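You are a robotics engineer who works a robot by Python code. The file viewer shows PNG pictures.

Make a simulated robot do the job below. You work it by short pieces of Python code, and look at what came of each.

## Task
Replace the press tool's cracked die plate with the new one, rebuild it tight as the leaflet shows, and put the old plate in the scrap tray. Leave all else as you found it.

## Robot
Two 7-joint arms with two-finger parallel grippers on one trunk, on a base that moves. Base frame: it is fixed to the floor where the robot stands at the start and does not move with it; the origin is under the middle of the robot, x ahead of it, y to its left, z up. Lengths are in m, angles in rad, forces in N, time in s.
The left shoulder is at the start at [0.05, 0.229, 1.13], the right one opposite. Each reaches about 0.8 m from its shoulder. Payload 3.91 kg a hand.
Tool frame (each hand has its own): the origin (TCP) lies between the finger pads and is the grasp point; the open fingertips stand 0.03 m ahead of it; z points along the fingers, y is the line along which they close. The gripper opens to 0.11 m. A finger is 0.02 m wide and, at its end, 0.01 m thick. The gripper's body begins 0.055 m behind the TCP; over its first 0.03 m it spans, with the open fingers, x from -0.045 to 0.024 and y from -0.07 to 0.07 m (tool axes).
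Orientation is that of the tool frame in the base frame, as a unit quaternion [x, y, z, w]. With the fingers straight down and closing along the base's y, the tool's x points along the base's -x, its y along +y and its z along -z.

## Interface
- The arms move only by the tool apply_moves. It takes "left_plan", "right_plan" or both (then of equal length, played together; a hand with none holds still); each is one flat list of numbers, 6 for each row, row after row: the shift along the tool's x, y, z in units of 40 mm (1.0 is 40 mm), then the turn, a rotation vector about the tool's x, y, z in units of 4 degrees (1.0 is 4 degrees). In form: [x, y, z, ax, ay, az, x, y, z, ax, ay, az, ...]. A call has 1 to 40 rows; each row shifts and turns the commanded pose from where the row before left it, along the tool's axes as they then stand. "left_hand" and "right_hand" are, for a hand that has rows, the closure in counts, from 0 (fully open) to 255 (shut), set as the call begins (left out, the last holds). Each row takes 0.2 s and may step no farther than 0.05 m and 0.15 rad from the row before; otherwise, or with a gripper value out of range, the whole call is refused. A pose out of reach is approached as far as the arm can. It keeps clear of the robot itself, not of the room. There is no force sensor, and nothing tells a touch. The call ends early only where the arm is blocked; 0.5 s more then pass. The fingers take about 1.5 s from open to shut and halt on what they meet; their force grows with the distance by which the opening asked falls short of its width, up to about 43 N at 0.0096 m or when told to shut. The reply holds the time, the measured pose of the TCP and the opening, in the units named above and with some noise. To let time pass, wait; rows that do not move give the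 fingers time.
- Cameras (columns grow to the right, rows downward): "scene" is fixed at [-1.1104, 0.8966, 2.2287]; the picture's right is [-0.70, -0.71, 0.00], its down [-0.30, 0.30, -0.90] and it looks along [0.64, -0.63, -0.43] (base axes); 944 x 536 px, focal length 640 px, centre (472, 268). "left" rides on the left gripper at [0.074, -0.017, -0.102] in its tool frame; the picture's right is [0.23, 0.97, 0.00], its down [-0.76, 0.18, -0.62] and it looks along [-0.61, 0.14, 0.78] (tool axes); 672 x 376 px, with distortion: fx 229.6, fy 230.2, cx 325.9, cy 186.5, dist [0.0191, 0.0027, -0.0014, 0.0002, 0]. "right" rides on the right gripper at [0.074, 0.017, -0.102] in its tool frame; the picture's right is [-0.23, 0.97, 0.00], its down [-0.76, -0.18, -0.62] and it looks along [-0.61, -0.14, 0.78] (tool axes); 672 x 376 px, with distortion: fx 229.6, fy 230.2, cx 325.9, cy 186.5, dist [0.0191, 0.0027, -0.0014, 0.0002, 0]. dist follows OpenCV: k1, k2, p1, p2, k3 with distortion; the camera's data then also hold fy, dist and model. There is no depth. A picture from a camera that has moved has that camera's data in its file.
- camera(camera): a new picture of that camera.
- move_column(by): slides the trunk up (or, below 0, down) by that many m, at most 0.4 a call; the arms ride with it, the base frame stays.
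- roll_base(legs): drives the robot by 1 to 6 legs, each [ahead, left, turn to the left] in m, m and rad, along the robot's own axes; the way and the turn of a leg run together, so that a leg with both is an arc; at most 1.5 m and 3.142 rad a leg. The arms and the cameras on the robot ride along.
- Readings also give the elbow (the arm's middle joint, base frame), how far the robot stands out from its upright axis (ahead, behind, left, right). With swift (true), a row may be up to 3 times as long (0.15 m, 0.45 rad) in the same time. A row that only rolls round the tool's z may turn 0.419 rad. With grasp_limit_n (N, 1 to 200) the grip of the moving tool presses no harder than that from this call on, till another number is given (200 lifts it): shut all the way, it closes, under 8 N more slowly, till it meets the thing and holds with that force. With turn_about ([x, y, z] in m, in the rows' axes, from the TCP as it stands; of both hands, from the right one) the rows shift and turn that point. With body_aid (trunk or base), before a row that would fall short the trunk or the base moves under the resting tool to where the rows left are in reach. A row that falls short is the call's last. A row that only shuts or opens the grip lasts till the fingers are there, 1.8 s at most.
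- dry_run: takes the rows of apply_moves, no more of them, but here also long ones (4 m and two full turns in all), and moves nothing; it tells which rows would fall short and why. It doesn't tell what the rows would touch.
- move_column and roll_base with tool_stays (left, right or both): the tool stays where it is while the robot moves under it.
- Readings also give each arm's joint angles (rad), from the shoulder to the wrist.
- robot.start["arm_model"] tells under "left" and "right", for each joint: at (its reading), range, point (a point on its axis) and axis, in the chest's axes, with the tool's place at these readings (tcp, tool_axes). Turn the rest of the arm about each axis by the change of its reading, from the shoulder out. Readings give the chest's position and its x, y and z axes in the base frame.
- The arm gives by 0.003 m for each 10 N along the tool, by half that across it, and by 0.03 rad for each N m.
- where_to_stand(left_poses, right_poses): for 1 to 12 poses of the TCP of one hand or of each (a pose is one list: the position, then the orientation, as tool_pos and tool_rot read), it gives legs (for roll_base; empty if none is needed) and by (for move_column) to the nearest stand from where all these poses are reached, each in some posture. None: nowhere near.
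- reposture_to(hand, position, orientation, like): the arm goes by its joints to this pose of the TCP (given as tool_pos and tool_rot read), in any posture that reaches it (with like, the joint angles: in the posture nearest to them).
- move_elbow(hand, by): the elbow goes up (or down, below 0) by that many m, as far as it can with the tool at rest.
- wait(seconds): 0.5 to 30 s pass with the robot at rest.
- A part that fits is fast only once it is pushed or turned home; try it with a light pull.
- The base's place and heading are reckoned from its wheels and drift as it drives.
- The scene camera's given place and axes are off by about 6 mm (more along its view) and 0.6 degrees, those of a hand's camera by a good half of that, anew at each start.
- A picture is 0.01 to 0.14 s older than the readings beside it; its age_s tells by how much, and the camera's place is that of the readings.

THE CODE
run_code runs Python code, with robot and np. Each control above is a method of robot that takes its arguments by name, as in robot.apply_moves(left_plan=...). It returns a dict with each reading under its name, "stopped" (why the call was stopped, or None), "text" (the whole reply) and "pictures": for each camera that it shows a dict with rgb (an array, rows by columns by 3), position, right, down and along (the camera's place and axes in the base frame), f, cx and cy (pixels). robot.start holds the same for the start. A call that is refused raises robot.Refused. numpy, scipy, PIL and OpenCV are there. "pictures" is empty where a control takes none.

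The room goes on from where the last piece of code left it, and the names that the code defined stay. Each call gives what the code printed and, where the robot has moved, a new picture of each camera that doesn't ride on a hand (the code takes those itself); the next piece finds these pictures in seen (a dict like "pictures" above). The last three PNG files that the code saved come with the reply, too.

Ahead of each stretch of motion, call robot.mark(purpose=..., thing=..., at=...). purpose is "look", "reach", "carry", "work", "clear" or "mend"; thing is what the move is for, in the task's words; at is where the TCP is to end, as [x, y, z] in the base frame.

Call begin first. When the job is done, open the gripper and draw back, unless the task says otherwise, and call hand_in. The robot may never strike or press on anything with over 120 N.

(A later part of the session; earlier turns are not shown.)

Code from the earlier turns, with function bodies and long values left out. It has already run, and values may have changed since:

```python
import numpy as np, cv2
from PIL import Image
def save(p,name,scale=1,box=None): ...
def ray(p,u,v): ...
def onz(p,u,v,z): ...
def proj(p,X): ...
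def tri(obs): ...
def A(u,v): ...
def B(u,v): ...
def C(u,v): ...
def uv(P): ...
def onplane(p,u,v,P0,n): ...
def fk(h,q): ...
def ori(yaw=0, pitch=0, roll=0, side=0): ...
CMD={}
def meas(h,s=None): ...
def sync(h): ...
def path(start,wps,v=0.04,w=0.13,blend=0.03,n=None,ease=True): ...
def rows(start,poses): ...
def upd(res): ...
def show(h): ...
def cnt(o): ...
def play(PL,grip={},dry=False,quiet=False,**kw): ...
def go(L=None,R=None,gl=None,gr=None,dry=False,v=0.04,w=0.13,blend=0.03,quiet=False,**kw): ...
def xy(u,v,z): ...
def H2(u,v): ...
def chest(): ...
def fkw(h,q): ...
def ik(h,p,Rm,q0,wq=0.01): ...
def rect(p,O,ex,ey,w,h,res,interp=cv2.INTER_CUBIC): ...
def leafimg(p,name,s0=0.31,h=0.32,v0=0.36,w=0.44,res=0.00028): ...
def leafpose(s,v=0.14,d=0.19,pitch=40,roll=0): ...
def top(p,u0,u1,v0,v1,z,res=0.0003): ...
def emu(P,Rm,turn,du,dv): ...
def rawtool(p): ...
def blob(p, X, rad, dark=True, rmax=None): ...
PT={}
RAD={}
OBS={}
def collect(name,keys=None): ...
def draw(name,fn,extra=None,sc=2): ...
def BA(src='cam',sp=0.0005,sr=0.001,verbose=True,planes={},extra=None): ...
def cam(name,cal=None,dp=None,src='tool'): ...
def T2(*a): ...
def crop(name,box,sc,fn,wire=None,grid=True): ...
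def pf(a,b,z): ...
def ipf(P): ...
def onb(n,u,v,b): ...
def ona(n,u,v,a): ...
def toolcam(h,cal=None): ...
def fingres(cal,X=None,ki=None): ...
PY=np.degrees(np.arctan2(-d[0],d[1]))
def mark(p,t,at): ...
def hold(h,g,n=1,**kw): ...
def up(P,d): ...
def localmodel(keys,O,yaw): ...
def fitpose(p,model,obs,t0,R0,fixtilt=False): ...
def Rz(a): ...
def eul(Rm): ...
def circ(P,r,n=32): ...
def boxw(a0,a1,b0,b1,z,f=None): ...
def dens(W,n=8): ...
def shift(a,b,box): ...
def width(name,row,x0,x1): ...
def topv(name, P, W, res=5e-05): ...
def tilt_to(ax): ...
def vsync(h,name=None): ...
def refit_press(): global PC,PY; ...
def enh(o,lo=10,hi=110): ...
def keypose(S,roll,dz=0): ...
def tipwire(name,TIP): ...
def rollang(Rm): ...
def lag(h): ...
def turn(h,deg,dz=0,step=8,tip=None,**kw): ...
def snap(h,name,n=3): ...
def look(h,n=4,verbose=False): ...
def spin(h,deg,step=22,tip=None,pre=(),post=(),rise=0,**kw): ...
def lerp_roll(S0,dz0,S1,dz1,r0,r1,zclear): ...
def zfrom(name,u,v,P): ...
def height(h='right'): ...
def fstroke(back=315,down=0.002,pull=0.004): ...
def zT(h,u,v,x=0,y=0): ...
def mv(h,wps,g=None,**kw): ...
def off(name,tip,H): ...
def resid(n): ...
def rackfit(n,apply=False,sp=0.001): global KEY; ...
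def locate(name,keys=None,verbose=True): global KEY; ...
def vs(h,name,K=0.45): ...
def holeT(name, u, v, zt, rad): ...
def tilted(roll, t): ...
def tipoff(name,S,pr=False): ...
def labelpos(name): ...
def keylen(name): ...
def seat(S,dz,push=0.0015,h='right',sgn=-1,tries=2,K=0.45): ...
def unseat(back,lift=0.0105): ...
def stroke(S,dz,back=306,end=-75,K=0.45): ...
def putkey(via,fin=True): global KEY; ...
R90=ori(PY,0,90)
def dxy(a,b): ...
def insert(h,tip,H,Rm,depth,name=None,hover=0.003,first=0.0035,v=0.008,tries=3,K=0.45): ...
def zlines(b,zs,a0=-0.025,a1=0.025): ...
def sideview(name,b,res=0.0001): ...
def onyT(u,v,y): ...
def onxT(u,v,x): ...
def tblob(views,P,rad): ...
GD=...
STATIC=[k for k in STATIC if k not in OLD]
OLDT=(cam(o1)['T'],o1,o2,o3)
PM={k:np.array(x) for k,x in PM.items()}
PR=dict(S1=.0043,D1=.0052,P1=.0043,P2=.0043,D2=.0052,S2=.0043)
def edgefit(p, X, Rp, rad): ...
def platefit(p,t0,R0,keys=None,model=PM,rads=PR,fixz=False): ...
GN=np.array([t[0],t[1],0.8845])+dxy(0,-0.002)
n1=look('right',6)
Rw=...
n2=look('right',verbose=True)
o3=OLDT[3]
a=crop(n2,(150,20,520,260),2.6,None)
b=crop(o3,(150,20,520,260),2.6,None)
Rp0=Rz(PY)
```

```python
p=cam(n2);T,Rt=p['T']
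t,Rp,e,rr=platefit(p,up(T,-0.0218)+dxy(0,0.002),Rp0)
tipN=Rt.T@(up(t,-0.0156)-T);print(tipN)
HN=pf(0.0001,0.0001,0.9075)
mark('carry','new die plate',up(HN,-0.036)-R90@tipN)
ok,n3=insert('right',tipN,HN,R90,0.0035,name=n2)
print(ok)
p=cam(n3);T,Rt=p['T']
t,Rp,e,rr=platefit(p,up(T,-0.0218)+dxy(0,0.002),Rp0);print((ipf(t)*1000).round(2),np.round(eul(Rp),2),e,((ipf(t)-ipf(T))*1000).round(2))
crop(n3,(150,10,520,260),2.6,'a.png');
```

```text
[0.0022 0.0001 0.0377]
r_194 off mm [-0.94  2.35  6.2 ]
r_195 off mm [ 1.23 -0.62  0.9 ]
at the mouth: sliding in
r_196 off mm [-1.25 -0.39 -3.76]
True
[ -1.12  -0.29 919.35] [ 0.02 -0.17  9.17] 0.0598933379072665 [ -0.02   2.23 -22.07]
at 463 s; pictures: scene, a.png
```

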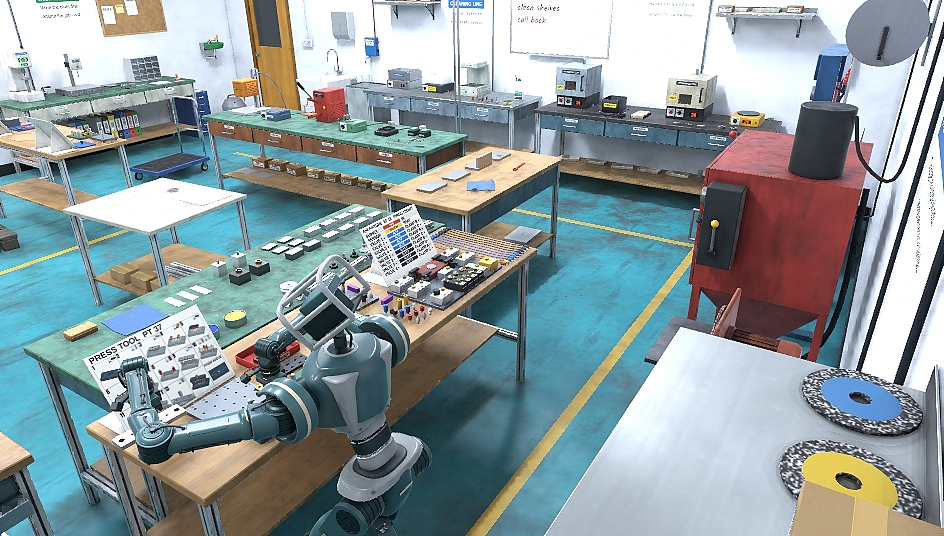

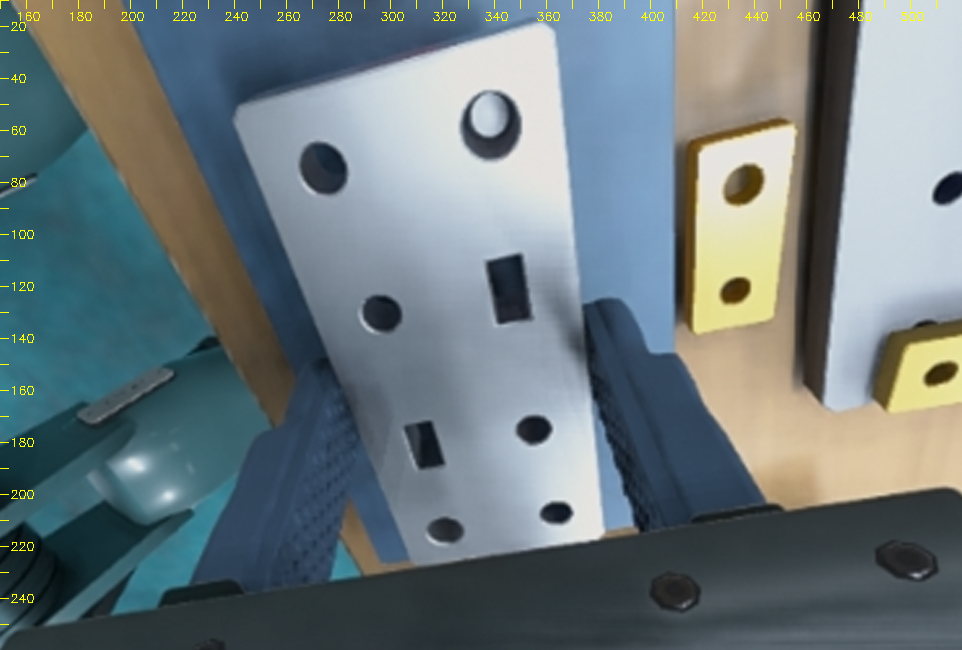

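```python
p0,Q=CMD['right'];print(ipf(p0),ipf(cam(n3)['T'][0]))
mv('right',[(up(p0+dxy(0.0006,0.0001),-0.004),Q,0.004),(up(p0+dxy(0.0006,0.0001),-0.028),Q,0.009),(up(p0+dxy(0.0006,0.0001),-0.0330),Q,0.004)],blend=0)
n4=look('right');off(n4,tipN,HN)
p=cam(n4);T,Rt=p['T']
t,Rp,e,rr=platefit(p,up(T,-0.0218)+dxy(0,0.002),Rp0);print((ipf(t)*1000).round(2),np.round(eul(Rp),2),e,((ipf(t)-ipf(T))*1000).round(2),ipf(T),ipf(CMD['right'][0]))
a=crop(n4,(150,10,520,260),2.6,None);b=crop(OLDT[1],(150,10,520,260),2.6,None)
Image.fromarray(np.vstack([a,b])).save('a.png')
```

```text
[-0.0007 -0.0018  0.9417] [-0.0011 -0.0025  0.9414]
right t=464.7 pos [0.5858 0.1556 0.9096] err mm [-0.4 -1.2  0.9] rot err deg [0.06 0.25 0.03] open 0.0576 q [ 1.51  0.22 -1.6   1.92 -1.64  1.55  0.2 ]
r_197 off mm [  0.22   0.05 -34.96]
[  0.22   0.01 888.02] [-0.53  0.34  9.19] 0.165369168338013 [ -0.1    2.14 -22.19] [ 0.0003 -0.0021  0.9102] [-0.0001 -0.0017  0.9087]
at 465 s; pictures: scene, a.png
```

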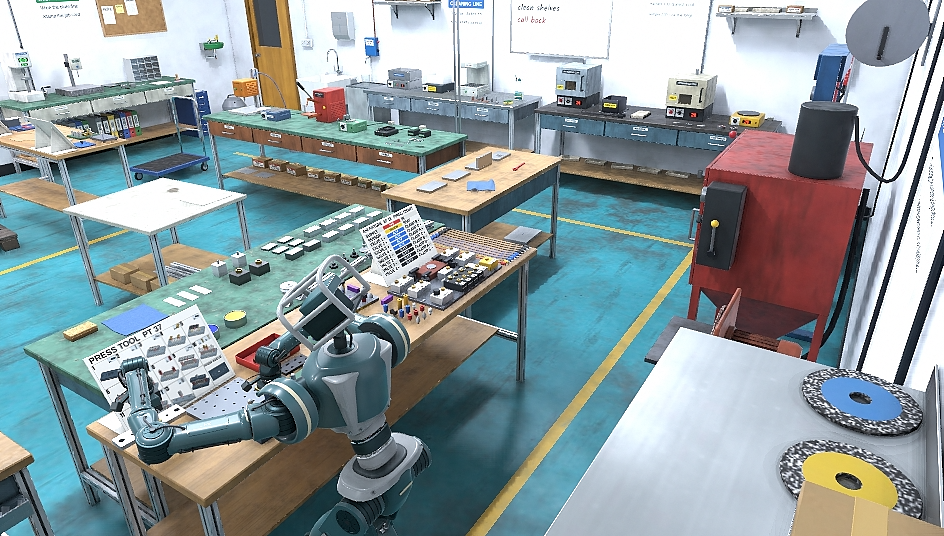

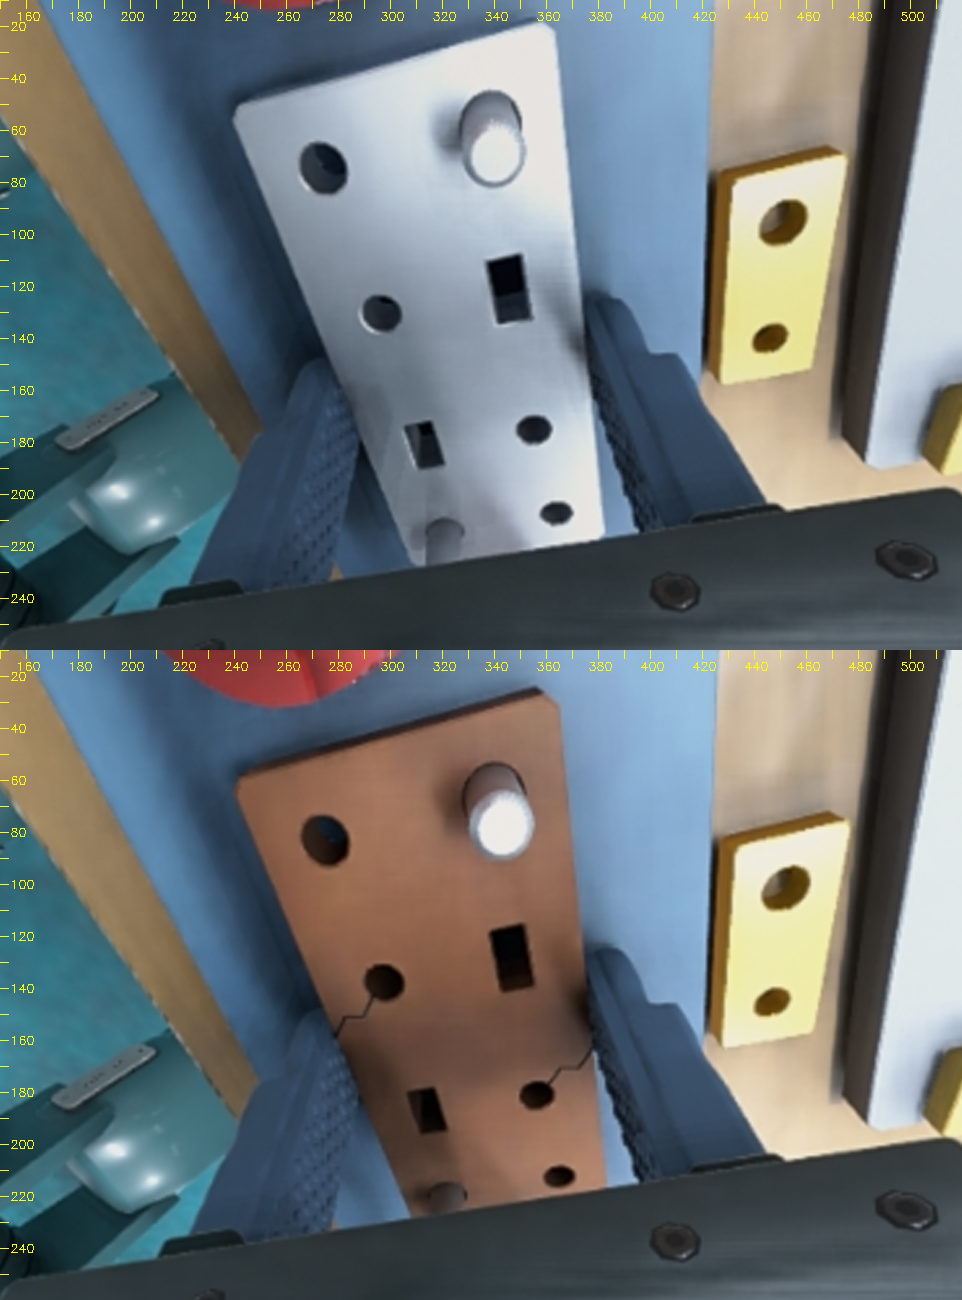

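```python
D=xy(0.7748,-0.0556,0.873);S=xy(0.7428,-0.0527,0.873);C=(D+S)/2
yawA=np.degrees(np.arctan2(*(D-S)[[1,0]]));print(ipf(C),yawA,PY)
RA=ori(yawA,0,90);print(eul(RA),eul(R90))
GA=C+RA@np.array([-0.0025,0,0]);GA[2]=0.8972
print(ipf(GA))
mark('clear','new die plate',up(CMD['right'][0],0.04))
hold('right',cnt(0.076))
p0,Q=CMD['right']
mark('reach','left spacer',GA)
W=[(up(p0,0.045),Q,0.02),(up(GA,0.055)+dxy(-0.02,0),RA),(up(GA,0.022),RA,0.02)]
go(R=W,blend=0.02)
a1=look('right',verbose=True)
crop(a1,(150,10,520,260),2.6,'a.png',wire=[circ(D,0.0052),circ(S,0.0043)]);
```

```text
[ 0.1569 -0.0612  0.873 ] 8.221715295701923 9.210073641177257
[180.     0.    98.22] [180.     0.    99.21]
[ 0.1569 -0.0637  0.8972]
right t=465.5 pos [0.5879 0.1541 0.9091] err mm [ 1.7 -2.7  0.4] rot err deg [0.06 0.25 0.03] open 0.0758 q [ 1.5   0.22 -1.6   1.92 -1.64  1.55  0.2 ]
right t=467.8 pos [0.7502 0.1167 0.9216] err mm [-0.8 -4.   2.4] rot err deg [-0.07 -0.09  0.13] open 0.0758 q [ 1.52  0.36 -1.55  1.5  -1.62  1.57 -0.33]
r_198 rack/grey 0 5 dp [0.56 1.76 1.26] [ 0.01  0.06 -0.12] rack [0. 0.] rms 0.93
at 468 s; pictures: scene, a.png
```

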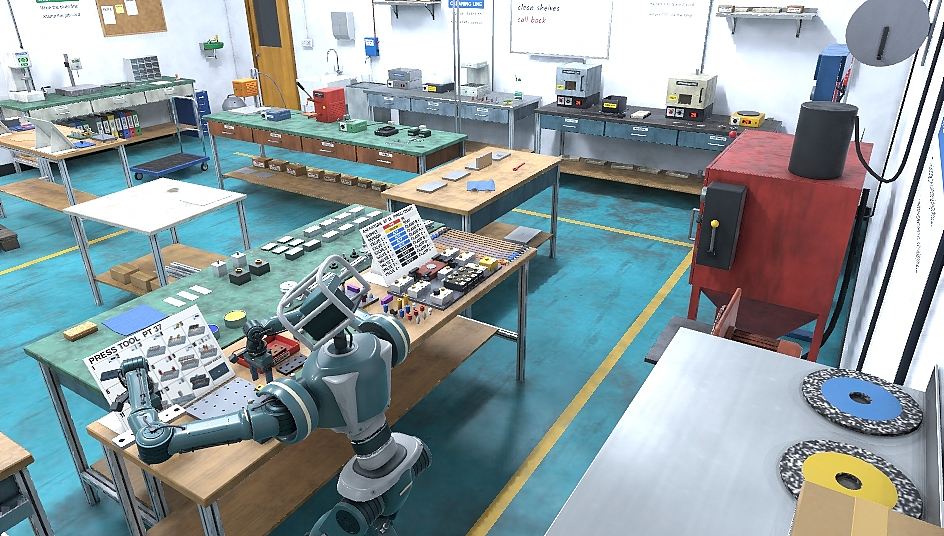

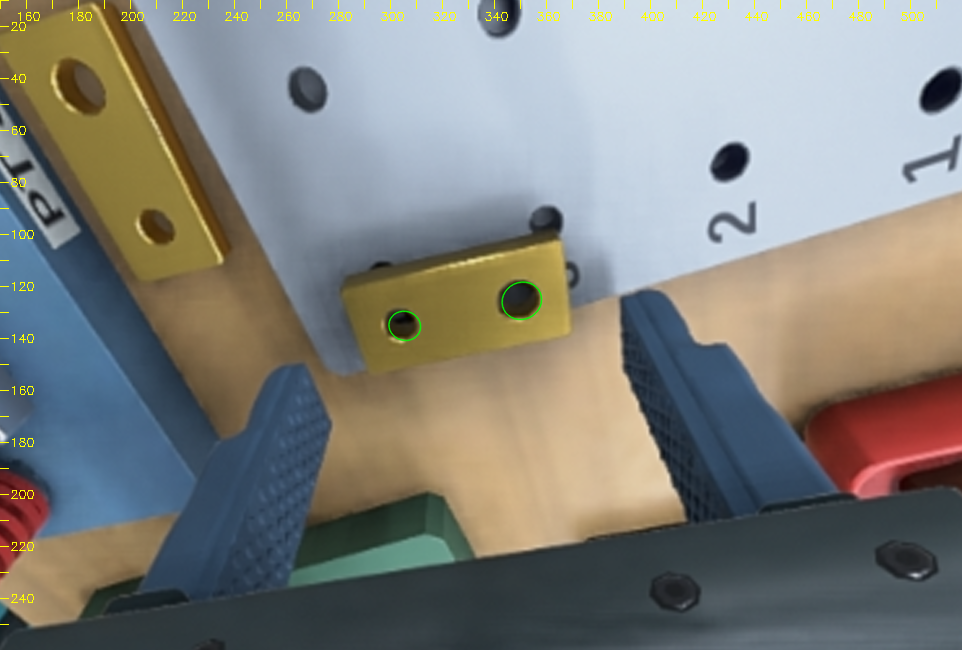

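```python
print(STATIC.keys() if hasattr(STATIC,'keys') else STATIC)
p=cam(a1);print(ipf(p['T'][0]),ipf(CMD['right'][0]),ipf(meas('right')[0]))
for X,r in ((D,0.0052),(S,0.0043)):
    Y,rr,e=edgefit(p,X,np.eye(3),r);print(ipf(Y),ipf(X),rr,e)
```

```text
['A2', 'A1', 'B4', 'B3', 'B2', 'B1', 'C4', 'C3', 'C2', 'C1', 'D4', 'D3', 'D2', 'D1', 'E4', 'E3', 'E2', 'E1', 'k00', 'k01', 'k02', 'k03', 'k10', 'k11', 'k12', 'k13', 'k20', 'k21', 'k24', 'bD', 'bS']
[ 0.1562 -0.0659  0.9229] [ 0.1569 -0.0637  0.9192] [ 0.1554 -0.0675  0.9216]
[ 0.1723 -0.0609  0.873 ] [ 0.173  -0.0615  0.873 ] 0.005299673926561448 0.059111093321738875
[ 0.1399 -0.0602  0.873 ] [ 0.1408 -0.0609  0.873 ] 0.004338848930199416 0.050423332095067365
at 468 s; pictures: none, as the robot has not moved
```

```python
p=cam(a1)
for k in OBS[a1]:
    if k in PT: print(k,np.round(OBS[a1][k],1),np.round(proj(p,PT[k])[0]-OBS[a1][k],2))
```

```text
A2 [430.6  72.4] [ 0.68 -0.07]
A1 [512.   44.8] [-0.1   0.02]
B4 [268.   44.7] [2.64 0.5 ]
bD [181.2  43.7] [-0.05  0.02]
bS [210.4  97.2] [-0.58 -0.73]
at 468 s; pictures: none, as the robot has not moved
```

```python
O=dict(OBS[a1]);S0=list(STATIC)
for drop in (['bD','bS'],['B4']):
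    STATIC[:]=[k for k in S0 if k not in drop];OBS[a1]={}
    locate(a1);p=cam(a1);print(drop,ipf(p['T'][0]),{k:np.round(proj(p,PT[k])[0]-O[k],2) for k in O})
    print([ (ipf(edgefit(p,X,np.eye(3),r)[0])-ipf(p['T'][0])).round(4) for X,r in ((D,0.0052),(S,0.0043))])
STATIC[:]=S0
crop(a1,(150,0,560,200),2.6,'a.png',wire=[circ(PT[k],0.005) for k in ('A1','A2','A3','A4','B3','B4','bD','bS')]);
```

```text
r_198 rack/grey 0 3 dp [ 1.66  1.24 -0.55] [ 0.   -0.01 -0.02] rack [0. 0.] rms 0.03 
['bD', 'bS'] [ 0.1572 -0.0665  0.9211] {'A2': array([-0.01,  0.05]), 'A1': array([ 0.  , -0.02]), 'B4': array([ 0.02, -0.04]), 'bD': array([-3.94, -0.75]), 'bS': array([-3.68, -0.74])}
[array([ 0.0161,  0.0058, -0.0481]), array([-0.0159,  0.0064, -0.0481])]
r_198 rack/grey 0 4 dp [0.4  1.81 1.25] [ 0.    0.   -0.12] rack [0. 0.] rms 0.40 
['B4'] [ 0.1561 -0.0658  0.9228] {'A2': array([ 0.8 , -0.04]), 'A1': array([-0.05,  0.06]), 'B4': array([2.8 , 0.58]), 'bD': array([0.04, 0.11]), 'bS': array([-0.48, -0.64])}
[array([ 0.0161,  0.0049, -0.0498]), array([-0.0162,  0.0057, -0.0498])]
at 468 s; pictures: a.png
```

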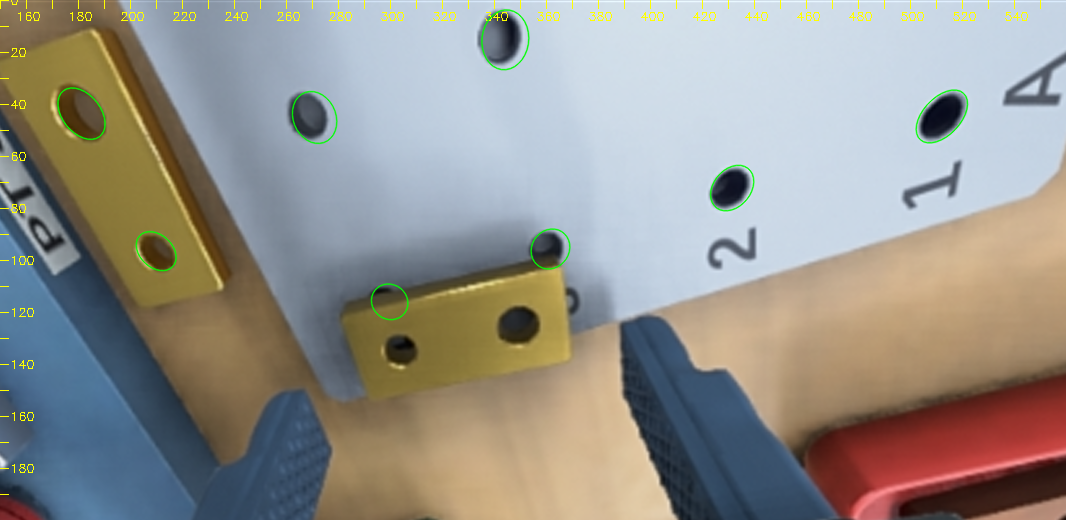

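```python
STATIC[:]=[k for k in S0 if k not in ('bD','bS')]
names=[OLDT[1],OLDT[2],OLDT[3],n2,'r_195',n3,n4,a1]
for nm in names:
    o=dict(OBS[nm]);x=locate(nm,verbose=True);p=cam(nm)
    if nm==a1: o=O
    print(nm,[k for k in OBS[nm]],ipf(p['T'][0]),{k:np.round(proj(p,PT[k])[0]-o[k],2) for k in o if k[0]=='b'})
```

```text
r_185 rack/grey 0 2 dp [0.47 1.   0.18] [ 0.01 -0.02 -0.01] rack [0. 0.] rms 0.07 
r_185 ['B4', 'B3', 'oS1', 'oP1', 'oP2', 'bD', 'bS'] [0.0003 0.0009 0.9075] {'bD': array([ 0.16, -0.31]), 'bS': array([-0.17, -0.38])}
r_186 rack/grey 0 2 dp [ 0.58 -0.04 -0.63] [-0.    0.01 -0.01] rack [0. 0.] rms 0.03 
r_186 ['B4', 'B3', 'bD', 'bS'] [0.0001 0.0018 0.9277] {'bD': array([ 0.06, -0.35]), 'bS': array([-0.24, -0.33])}
r_187 rack/grey 0 3 dp [0.68 0.39 0.3 ] [ 0.01 -0.   -0.08] rack [0. 0.] rms 0.05 
r_187 ['A2', 'B4', 'B3', 'bD', 'bS'] [0.001  0.0006 0.95  ] {'bD': array([-0.3 , -0.42]), 'bS': array([-0.48, -0.38])}
r_194 rack/grey 0 3 dp [1.33 0.76 0.2 ] [ 0.01 -0.    0.01] rack [0. 0.] rms 0.02 
r_194 ['A2', 'B4', 'B3', 'bD', 'bS'] [-0.0007 -0.0001  0.9513] {'bD': array([-0.1, -0.3]), 'bS': array([-0.32, -0.35])}
r_195 rack/grey 0 3 dp [ 1.74  1.05 -1.02] [ 0.01  0.03 -0.03] rack [0. 0.] rms 0.04 
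r_195 ['A2', 'B4', 'B3', 'bD', 'bS'] [ 0.0017 -0.0032  0.9458] {'bD': array([-0.3 , -0.29]), 'bS': array([-0.43, -0.29])}
r_196 rack/grey 0 3 dp [-0.01 -1.01  0.84] [ 0.   -0.   -0.03] rack [0. 0.] rms 0.03 
r_196 ['A2', 'B4', 'B3', 'bD', 'bS'] [-0.001  -0.0027  0.9414] {'bD': array([-0.14, -0.22]), 'bS': array([-0.11, -0.51])}
r_197 rack/grey 0 2 dp [0.83 0.68 0.77] [ 0.   -0.01  0.01] rack [0. 0.] rms 0.01 
r_197 ['B4', 'B3', 'bD', 'bS'] [ 0.0003 -0.0022  0.9104] {'bD': array([ 0.18, -0.19]), 'bS': array([-0.14, -0.28])}
r_198 rack/grey 0 3 dp [ 1.66  1.24 -0.55] [ 0.   -0.01 -0.02] rack [0. 0.] rms 0.03 
r_198 ['A2', 'A1', 'bD', 'bS', 'B4'] [ 0.1572 -0.0665  0.9211] {'bD': array([-3.94, -0.75]), 'bS': array([-3.68, -0.74])}
at 468 s; pictures: none, as the robot has not moved
```

```python
OBS[a1].update(O)
for k in ('bD','bS'):
    X,r=tri([(cam(nm),)+tuple(OBS[nm][k]) for nm in (OLDT[3],n2,n3,n4,a1,a1,a1,a1)]);print(k,ipf(X),ipf(PT[k]),np.round(np.array(r)*1000,2))
    p=cam(a1)
    for z in (0.8565,0.8575,0.8585,0.8595,0.8605):
        X0=onz(p,*OBS[a1][k],z);Y,rr,e=edgefit(p,X0,np.eye(3),RAD[k]);print('  ',z,ipf(Y),round(rr*2000,2),e)
print(np.linalg.norm(onz(cam(a1),*O['bD'],0.8585)-onz(cam(a1),*O['bS'],0.8585)),np.linalg.norm(onz(cam(n2),*OBS[n2]['bD'],0.8585)-onz(cam(n2),*OBS[n2]['bS'],0.8585)))
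# left spacer from this and earlier pictures
for nm in (n2,n4,a1):
    p=cam(nm)
    try: print(nm,[(ipf(edgefit(p,X,np.eye(3),r)[0]).round(4),round(edgefit(p,X,np.eye(3),r)[2],2)) for X,r in ((D,0.0052),(S,0.0043))])
    except Exception as ex: print(ex)
```

```text
bD [0.0831 0.0064 0.8564] [0.0822 0.0073 0.8585] [0.19 0.08 0.02 0.09 0.07 0.07 0.07 0.07]
   0.8565 [0.0831 0.0064 0.8565] 10.59 0.07140882471149156
   0.8575 [0.0837 0.0065 0.8575] 10.53 0.09570711487700723
   0.8585 [0.0843 0.0065 0.8585] 10.46 0.058225306032234574
   0.8595 [0.0848 0.0065 0.8595] 10.43 0.06661458283133496
   0.8605 [0.0853 0.0064 0.8605] 10.36 0.09256437017449301
bS [ 0.0829 -0.0256  0.8565] [ 0.0819 -0.0242  0.8585] [0.11 0.03 0.17 0.07 0.05 0.05 0.05 0.05]
   0.8565 [ 0.083  -0.0255  0.8565] 8.76 0.0654192411063625
   0.8575 [ 0.0835 -0.0253  0.8575] 8.72 0.07104705441429822
   0.8585 [ 0.0841 -0.0252  0.8585] 8.71 0.07371171231659224
   0.8595 [ 0.0846 -0.0249  0.8595] 8.68 0.06379208219361003
   0.8605 [ 0.0852 -0.0247  0.8605] 8.65 0.04872831311844081
0.031627805410975984 0.031605891571462236
r_194 [(array([ 0.173, -0.061,  0.873]), np.float64(0.1)), (array([ 0.141 , -0.0604,  0.873 ]), np.float64(0.07))]
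r_197 [(array([ 0.1732, -0.0611,  0.873 ]), np.float64(0.09)), (array([ 0.1411, -0.0604,  0.873 ]), np.float64(0.09))]
r_198 [(array([ 0.1733, -0.0608,  0.873 ]), np.float64(0.1)), (array([ 0.1414, -0.0601,  0.873 ]), np.float64(0.05))]
at 468 s; pictures: none, as the robot has not moved
```

```python
PT['bD']=pf(0.0831,0.0064,0.8565);PT['bS']=pf(0.0829,-0.0256,0.8565);STATIC[:]=S0
locate(a1);vs('right',a1,0.7)
GA=pf(0.1573,-0.063,0.8972)
mark('reach','left spacer',GA)
mv('right',[(GA,RA,0.012)])
hold('right',255,grasp_limit_n=22)
a2=look('right',verbose=True);p=cam(a2);print(ipf(p['T'][0]))
crop(a2,(150,10,520,260),2.6,'a.png');
```

```text
r_198 rack/grey 0 5 dp [ 1.66  1.23 -0.5 ] [-0.    0.01 -0.01] rack [0. 0.] rms 0.04 
right t=468.8 pos [0.7501 0.1218 0.8959] err mm [-1.3  0.4 -1.3] rot err deg [-0.07 -0.09  0.13] open 0.0758 q [ 1.48  0.34 -1.58  1.48 -1.65  1.52 -0.33]
right t=469.9 pos [0.7501 0.1219 0.8958] err mm [-1.3  0.5 -1.4] rot err deg [ 0.    0.   -0.03] open 0.0576 q [ 1.48  0.34 -1.58  1.48 -1.65  1.53 -0.33]
r_199 rack/grey 0 6 dp [ 1.11  0.88 -0.07] [-0.02  0.    0.04] rack [0. 0.] rms 0.09 
[ 0.1574 -0.0617  0.8957]
at 470 s; pictures: scene, a.png
```

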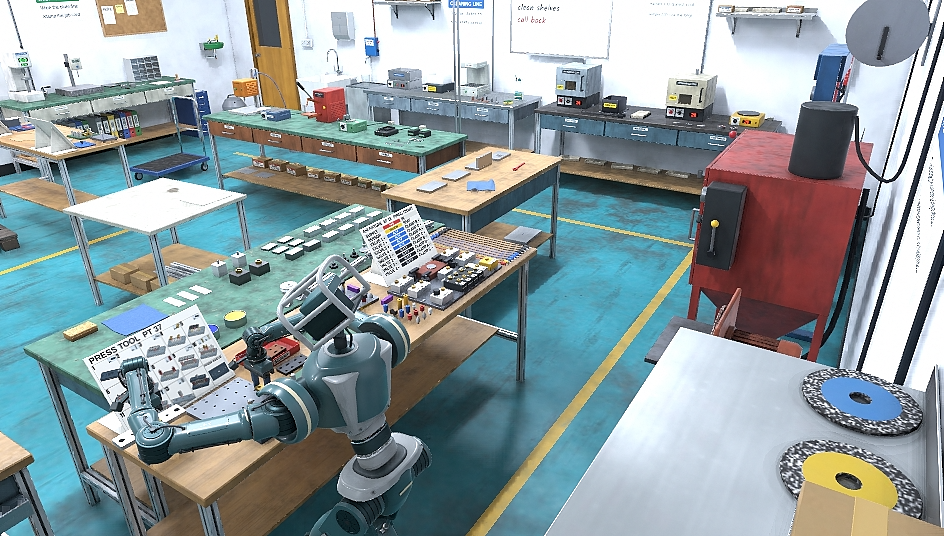

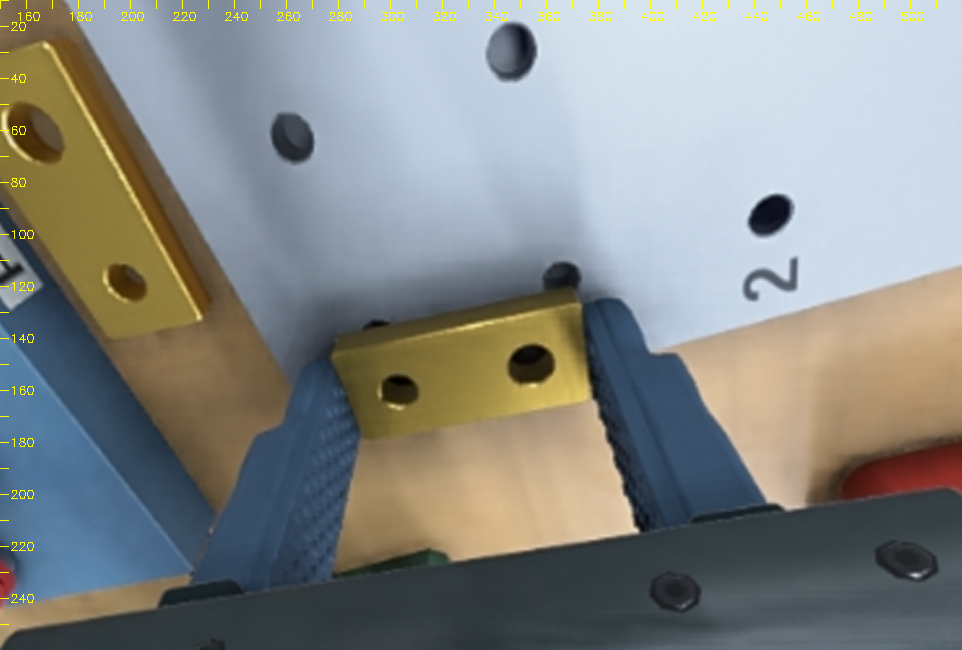

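```python
def sphole(nm,Dg,Sg):
    # spacer holes (top face) in the tool frame, depth from the 32 mm pitch
    p=cam(nm);T,Rt=p['T'];Fr=Rt@np.diag([1,-1,-1.])
    A=edgefit(p,T+Rt@Dg,Fr,0.0052);B=edgefit(p,T+Rt@Sg,Fr,0.0043)
    k=0.032/np.linalg.norm(A[0]-B[0]);o=p['position']
    print(nm,'dia',round(A[1]*2000,2),round(B[1]*2000,2),'e',round(A[2],2),round(B[2],2),'scale',round(k,4))
    return Rt.T@(A[0]-T),Rt.T@(B[0]-T)
T,Rt=cam(a2)['T']
Dt,St=sphole(a2,Rt.T@(pf(0.1733,-0.0608,0.8727)-T),Rt.T@(pf(0.1414,-0.0601,0.8727)-T));print(Dt,St)
tipA=Dt+[0,0,0.010]
HL=pf(0.016,0.049,0.9075)
dy=np.degrees(np.arctan2(*(R90@(Dt-St))[[1,0]]))-PY;print(dy)
RAp=ori(PY-dy,0,90)
end=up(HL,-0.0202)-RAp@tipA
mark('carry','left spacer',end)
p0,Q=CMD['right']
mv('right',[(up(p0,0.02),Q,0.015),(up(p0,0.058)+dxy(-0.02,0.01),Q),(up(HL,0.016)-RAp@tipA+dxy(0.012,-0.008),RAp),(up(HL,0.0045)-RAp@tipA,RAp,0.01)],blend=0.015)
a3=look('right',verbose=True)
Dt2,St2=sphole(a3,Dt,St);print(Dt2,St2);off(a3,tipA,HL)
crop(a3,(150,10,520,260),2.6,'a.png');
```

```text
r_199 dia 10.74 8.68 e 0.07 0.07 scale 1.0021
[0.0008 0.0161 0.023 ] [ 0.0011 -0.0159  0.023 ]
-0.5318584873395178
right t=472.3 pos [0.5783 0.2056 0.9418] err mm [ 0.  -0.3 -3.2] rot err deg [ 0.06  0.25 -0.25] open 0.058 q [ 1.55  0.05 -1.54  1.75 -1.58  1.6   0.2 ]
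r_200 rack/grey 0 8 dp [ 0.37  1.68 -0.24] [-0.01 -0.05  0.02] rack [0. 0.] rms 0.05 
r_200 dia 10.65 8.8 e 0.09 0.13 scale 1.0302
[0.001  0.0162 0.023 ] [ 0.0024 -0.0149  0.023 ]
r_200 off mm [0.53 1.31 0.99]
at 472 s; pictures: scene, a.png
```

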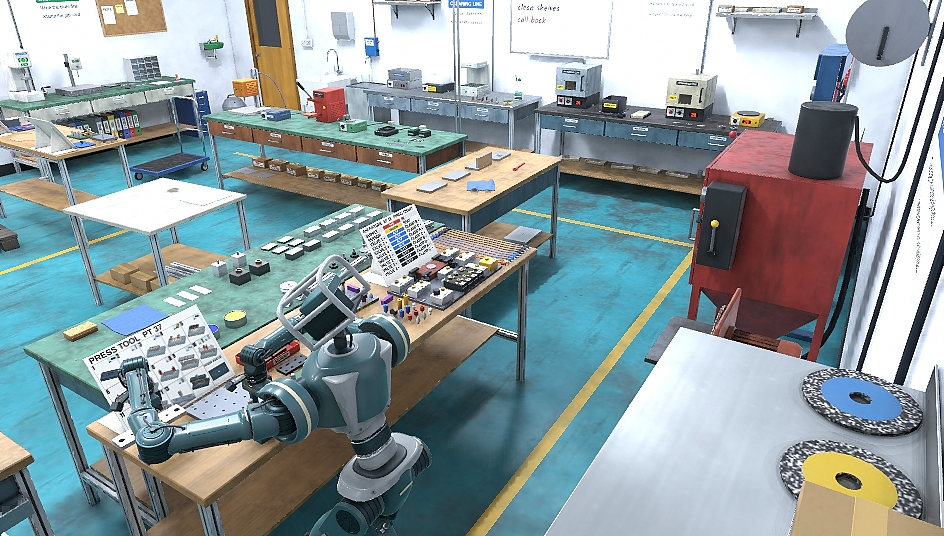

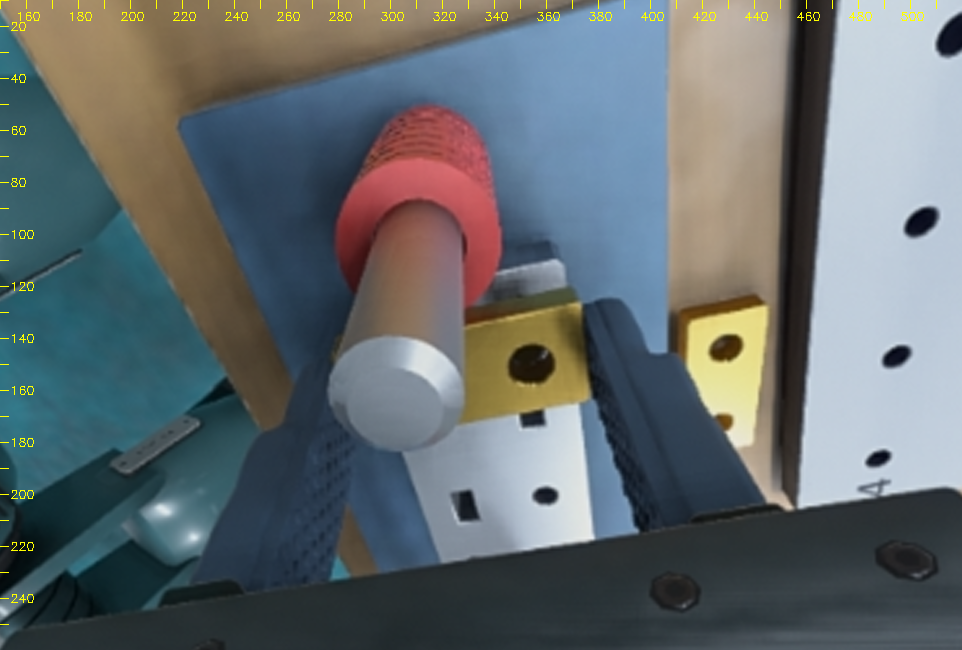

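```python
ok,a4=insert('right',tipA,HL,RAp,0.0035,name=a3,K=0.75)
print(ok,np.round(eul(cam(a4)['T'][1]),2))
sphole(a4,Dt,St)
crop(a4,(230,60,460,230),4,'a.png');
```

```text
r_200 off mm [0.53 1.31 0.99]
r_201 off mm [ 0.24  0.65 -1.48]
at the mouth: sliding in
r_202 off mm [-0.51  0.62 -2.28]
True [179.86  -0.03  99.74]
r_202 dia 10.65 8.73 e 0.06 0.15 scale 1.0264
at 474 s; pictures: scene, a.png
```

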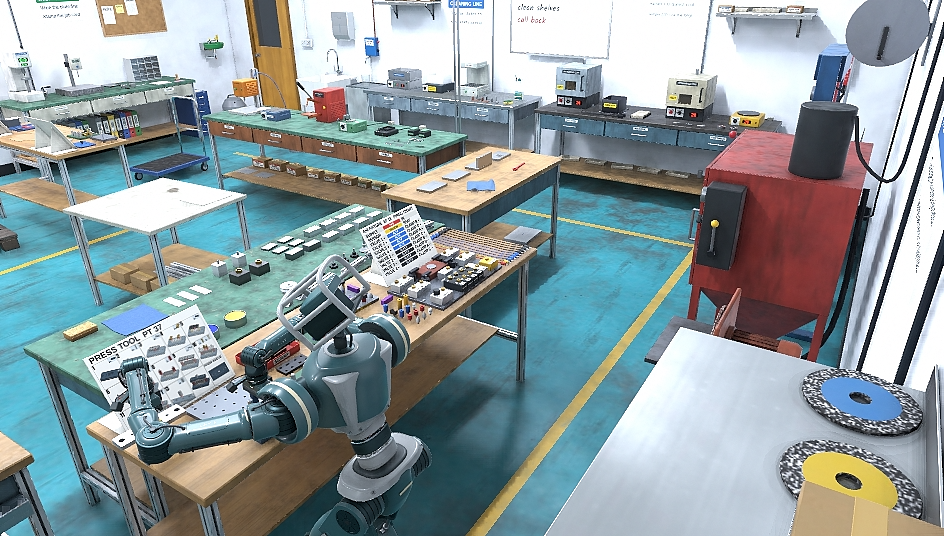

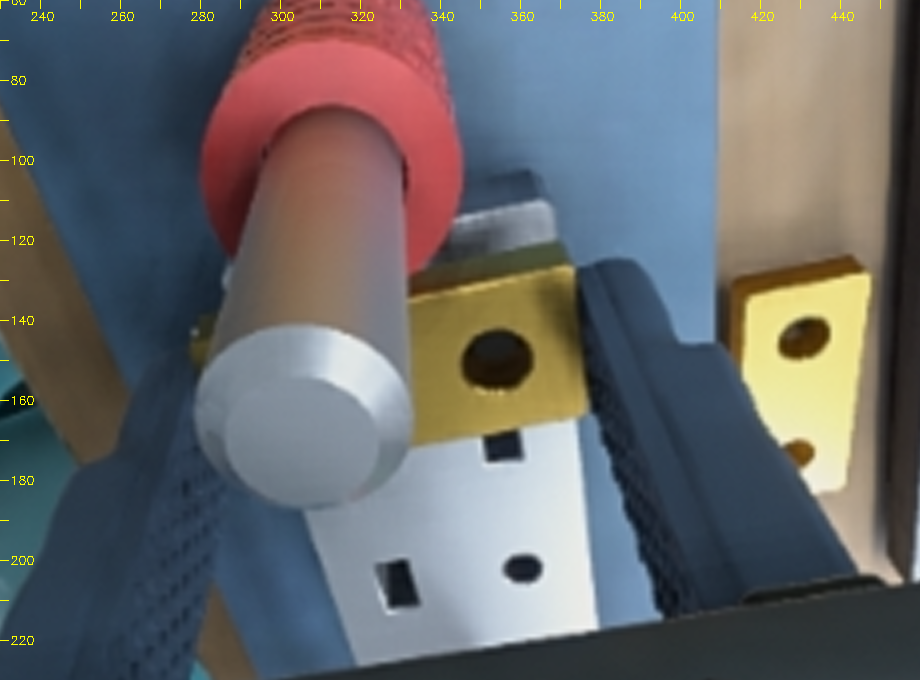

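```python
p0,Q=CMD['right'];print(ipf(p0),ipf(cam(a4)['T'][0]))
mv('right',[(up(p0+dxy(0.0002,-0.0004),-0.007),Q,0.004)],blend=0,quiet=True)
a5=look('right');d=off(a5,tipA,HL);D5,_=sphole(a5,Dt,St);print(D5,Dt)
if d[2]<-6.5 and np.linalg.norm(D5-Dt)<0.0006:
    p0,Q=CMD['right'];mv('right',[(up(p0,(-19.9-d[2])/1000),Q,0.006)],blend=0,quiet=True)
    a6=look('right');d=off(a6,tipA,HL);D5,_=sphole(a6,Dt,St);print(D5,np.round(eul(cam(a6)['T'][1]),2),ipf(CMD['right'][0]),ipf(cam(a6)['T'][0]))
    crop(a6,(230,60,460,230),4,'a.png')
else: crop(a5,(230,60,460,230),4,'a.png')
```

```text
[-0.0002  0.0477  0.937 ] [-0.0007  0.0487  0.9382]
r_203 off mm [-0.64 -0.1  -9.47]
r_203 dia 10.84 8.63 e 0.1 0.11 scale 1.002
[0.0009 0.0162 0.023 ] [0.0008 0.0161 0.023 ]
r_204 off mm [ -0.1    0.66 -18.9 ]
r_204 dia 11.23 8.52 e 0.03 0.1 scale 1.0026
[0.0008 0.0159 0.023 ] [180.    -0.02  99.78] [0.     0.0473 0.9196] [-0.0002  0.0487  0.9216]
at 476 s; pictures: scene, a.png
```

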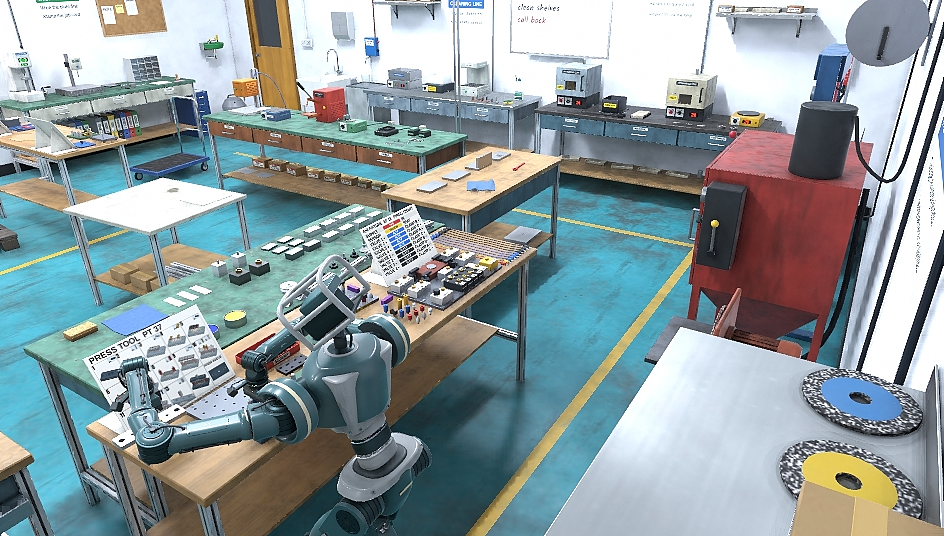

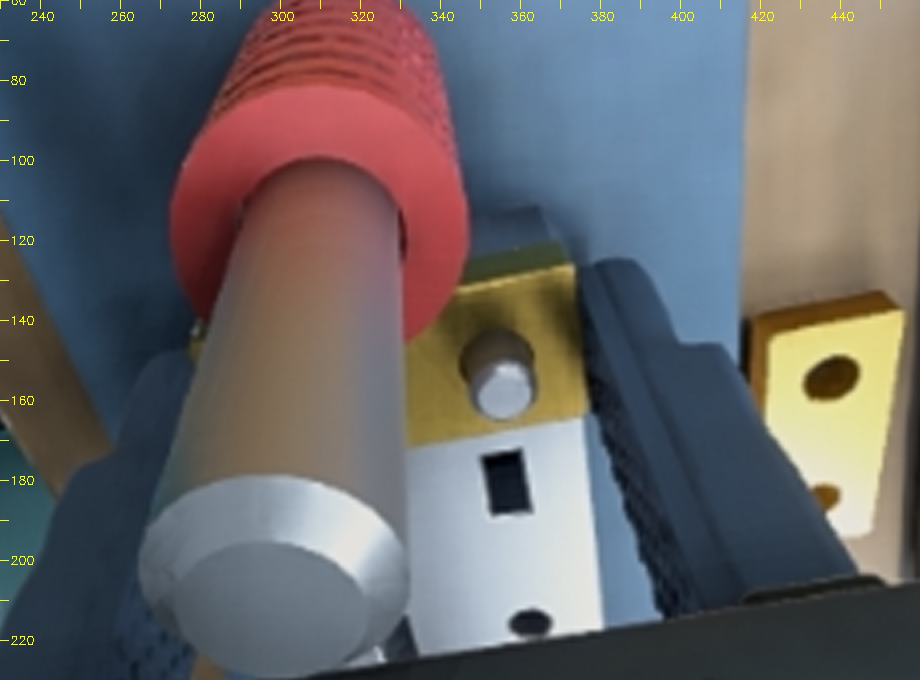

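```python
p0,Q=CMD['right']
mv('right',[(up(p0,-0.0008),Q,0.004)],quiet=True)
mark('clear','left spacer',up(p0,0.035))
hold('right',cnt(0.076),grasp_limit_n=200)
a7=look('right')
p0,Q=CMD['right']
vs('right',a7,0.6)
R0=ori(PY,0,0)
CB=(PT['bD']+PT['bS'])/2
yb=np.degrees(np.arctan2(*(PT['bD']-PT['bS'])[[1,0]]))-90;print(yb)
RB=ori(yb,0,0);print(eul(RB))
GB=CB+RB@np.array([-0.0015,0,0]);GB[2]=0.8812
print(ipf(GB))
mark('reach','right spacer',GB)
p0,Q=CMD['right']
W=[(up(p0,0.032)+dxy(0,-0.002),Q,0.016),(pf(0.035,0.025,0.962),ori(PY,0,70)),(pf(0.082,-0.006,0.945),ori(PY,0,8)),(up(GB,0.035),RB,0.03),(up(GB,0.022),RB,0.02)]
go(R=W,blend=0.015,dry=True)
go(R=W,blend=0.015)
b1=look('right',verbose=True)
a=crop(a7,(230,60,460,230),3.5,None);b=crop(b1,(230,60,460,230),3.5,None,wire=[circ(PT['bD'],0.0052),circ(PT['bS'],0.0043)])
Image.fromarray(np.vstack([a,b])).save('a.png');print(ipf(cam(b1)['T'][0]),ipf(CMD['right'][0]))
```

```text
right t=477.2 pos [0.5784 0.2051 0.9203] err mm [-0.1 -0.1  1.5] rot err deg [-0.09  0.07  0.24] open 0.0756 q [ 1.52  0.06 -1.57  1.75 -1.62  1.57  0.2 ]
8.851979681853592
[-180.      0.   -171.15]
[ 0.0845 -0.0096  0.8812]
16 rows: every row is in reach
right t=480.8 pos [0.6695 0.1616 0.9026] err mm [-1.5 -0.9 -0.6] rot err deg [-0.11 -0.01  0.44] open 0.0756 q [ 1.48  0.24 -1.58  1.66 -1.66  1.55 -1.65]
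r_206 rack/grey 3 3 dp [-0.52 -0.18 -1.32] [ 0.17  0.   -0.07] rack [ 0. -0.] rms 0.05 
[ 0.0824 -0.0104  0.9013] [ 0.0845 -0.0096  0.9032]
at 481 s; pictures: scene, a.png
```

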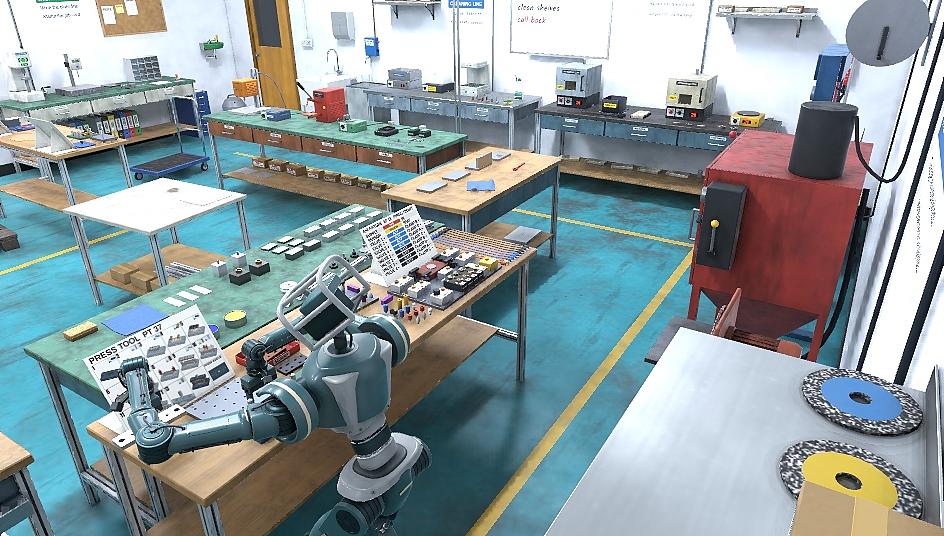

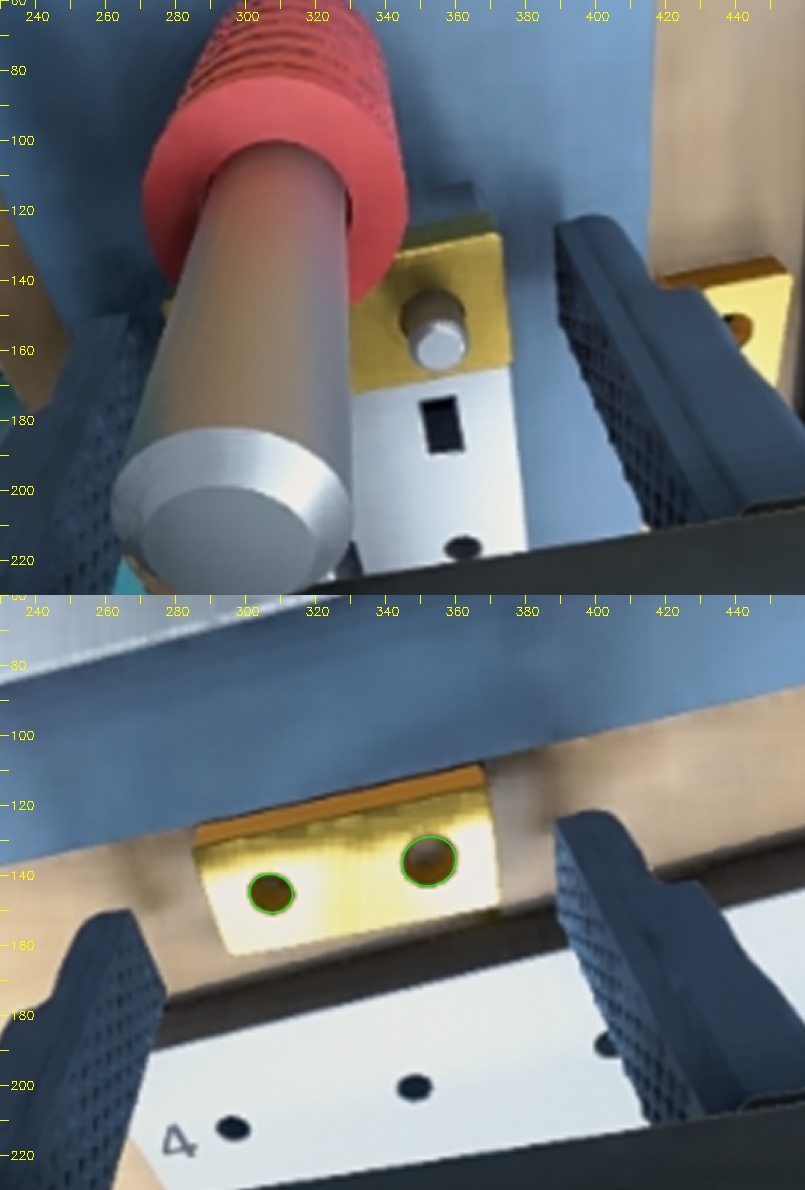

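```python
vs('right',b1,0.7)
STATIC[:]=[k for k in STATIC if k not in ('bD','bS')]+['A3','A4']
mv('right',[(GB,RB,0.012)])
hold('right',255,grasp_limit_n=22)
b2=look('right',verbose=True);p=cam(b2);T,Rt=p['T'];print(ipf(T))
Dt,St=sphole(b2,Rt.T@(PT['bD']-T),Rt.T@(PT['bS']-T));print(Dt,St)
a=crop(b1,(0,0,672,260),1.4,None);b=crop(b2,(0,0,672,260),1.4,None)
Image.fromarray(np.vstack([a,b])).save('a.png')
```

```text
right t=481.6 pos [0.671  0.1638 0.8815] err mm [0.  1.3 0.3] rot err deg [-0.12  0.11  0.09] open 0.0756 q [ 1.46  0.23 -1.61  1.64 -1.69  1.52 -1.65]
right t=483.2 pos [0.6709 0.1639 0.8816] err mm [-0.1  1.4  0.4] rot err deg [ 0.12 -0.11  0.32] open 0.0577 q [ 1.46  0.24 -1.61  1.64 -1.69  1.51 -1.65]
r_207 rack/grey 2 2 dp [-0.37 -0.65  0.01] [ 0.08 -0.   -0.12] rack [0. 0.] rms 0.03 
[ 0.0842 -0.0088  0.8816]
r_207 dia 10.82 9.0 e 0.08 0.06 scale 1.0031
[0.0015 0.0158 0.0252] [ 0.0013 -0.0161  0.0251]
at 483 s; pictures: scene, a.png
```

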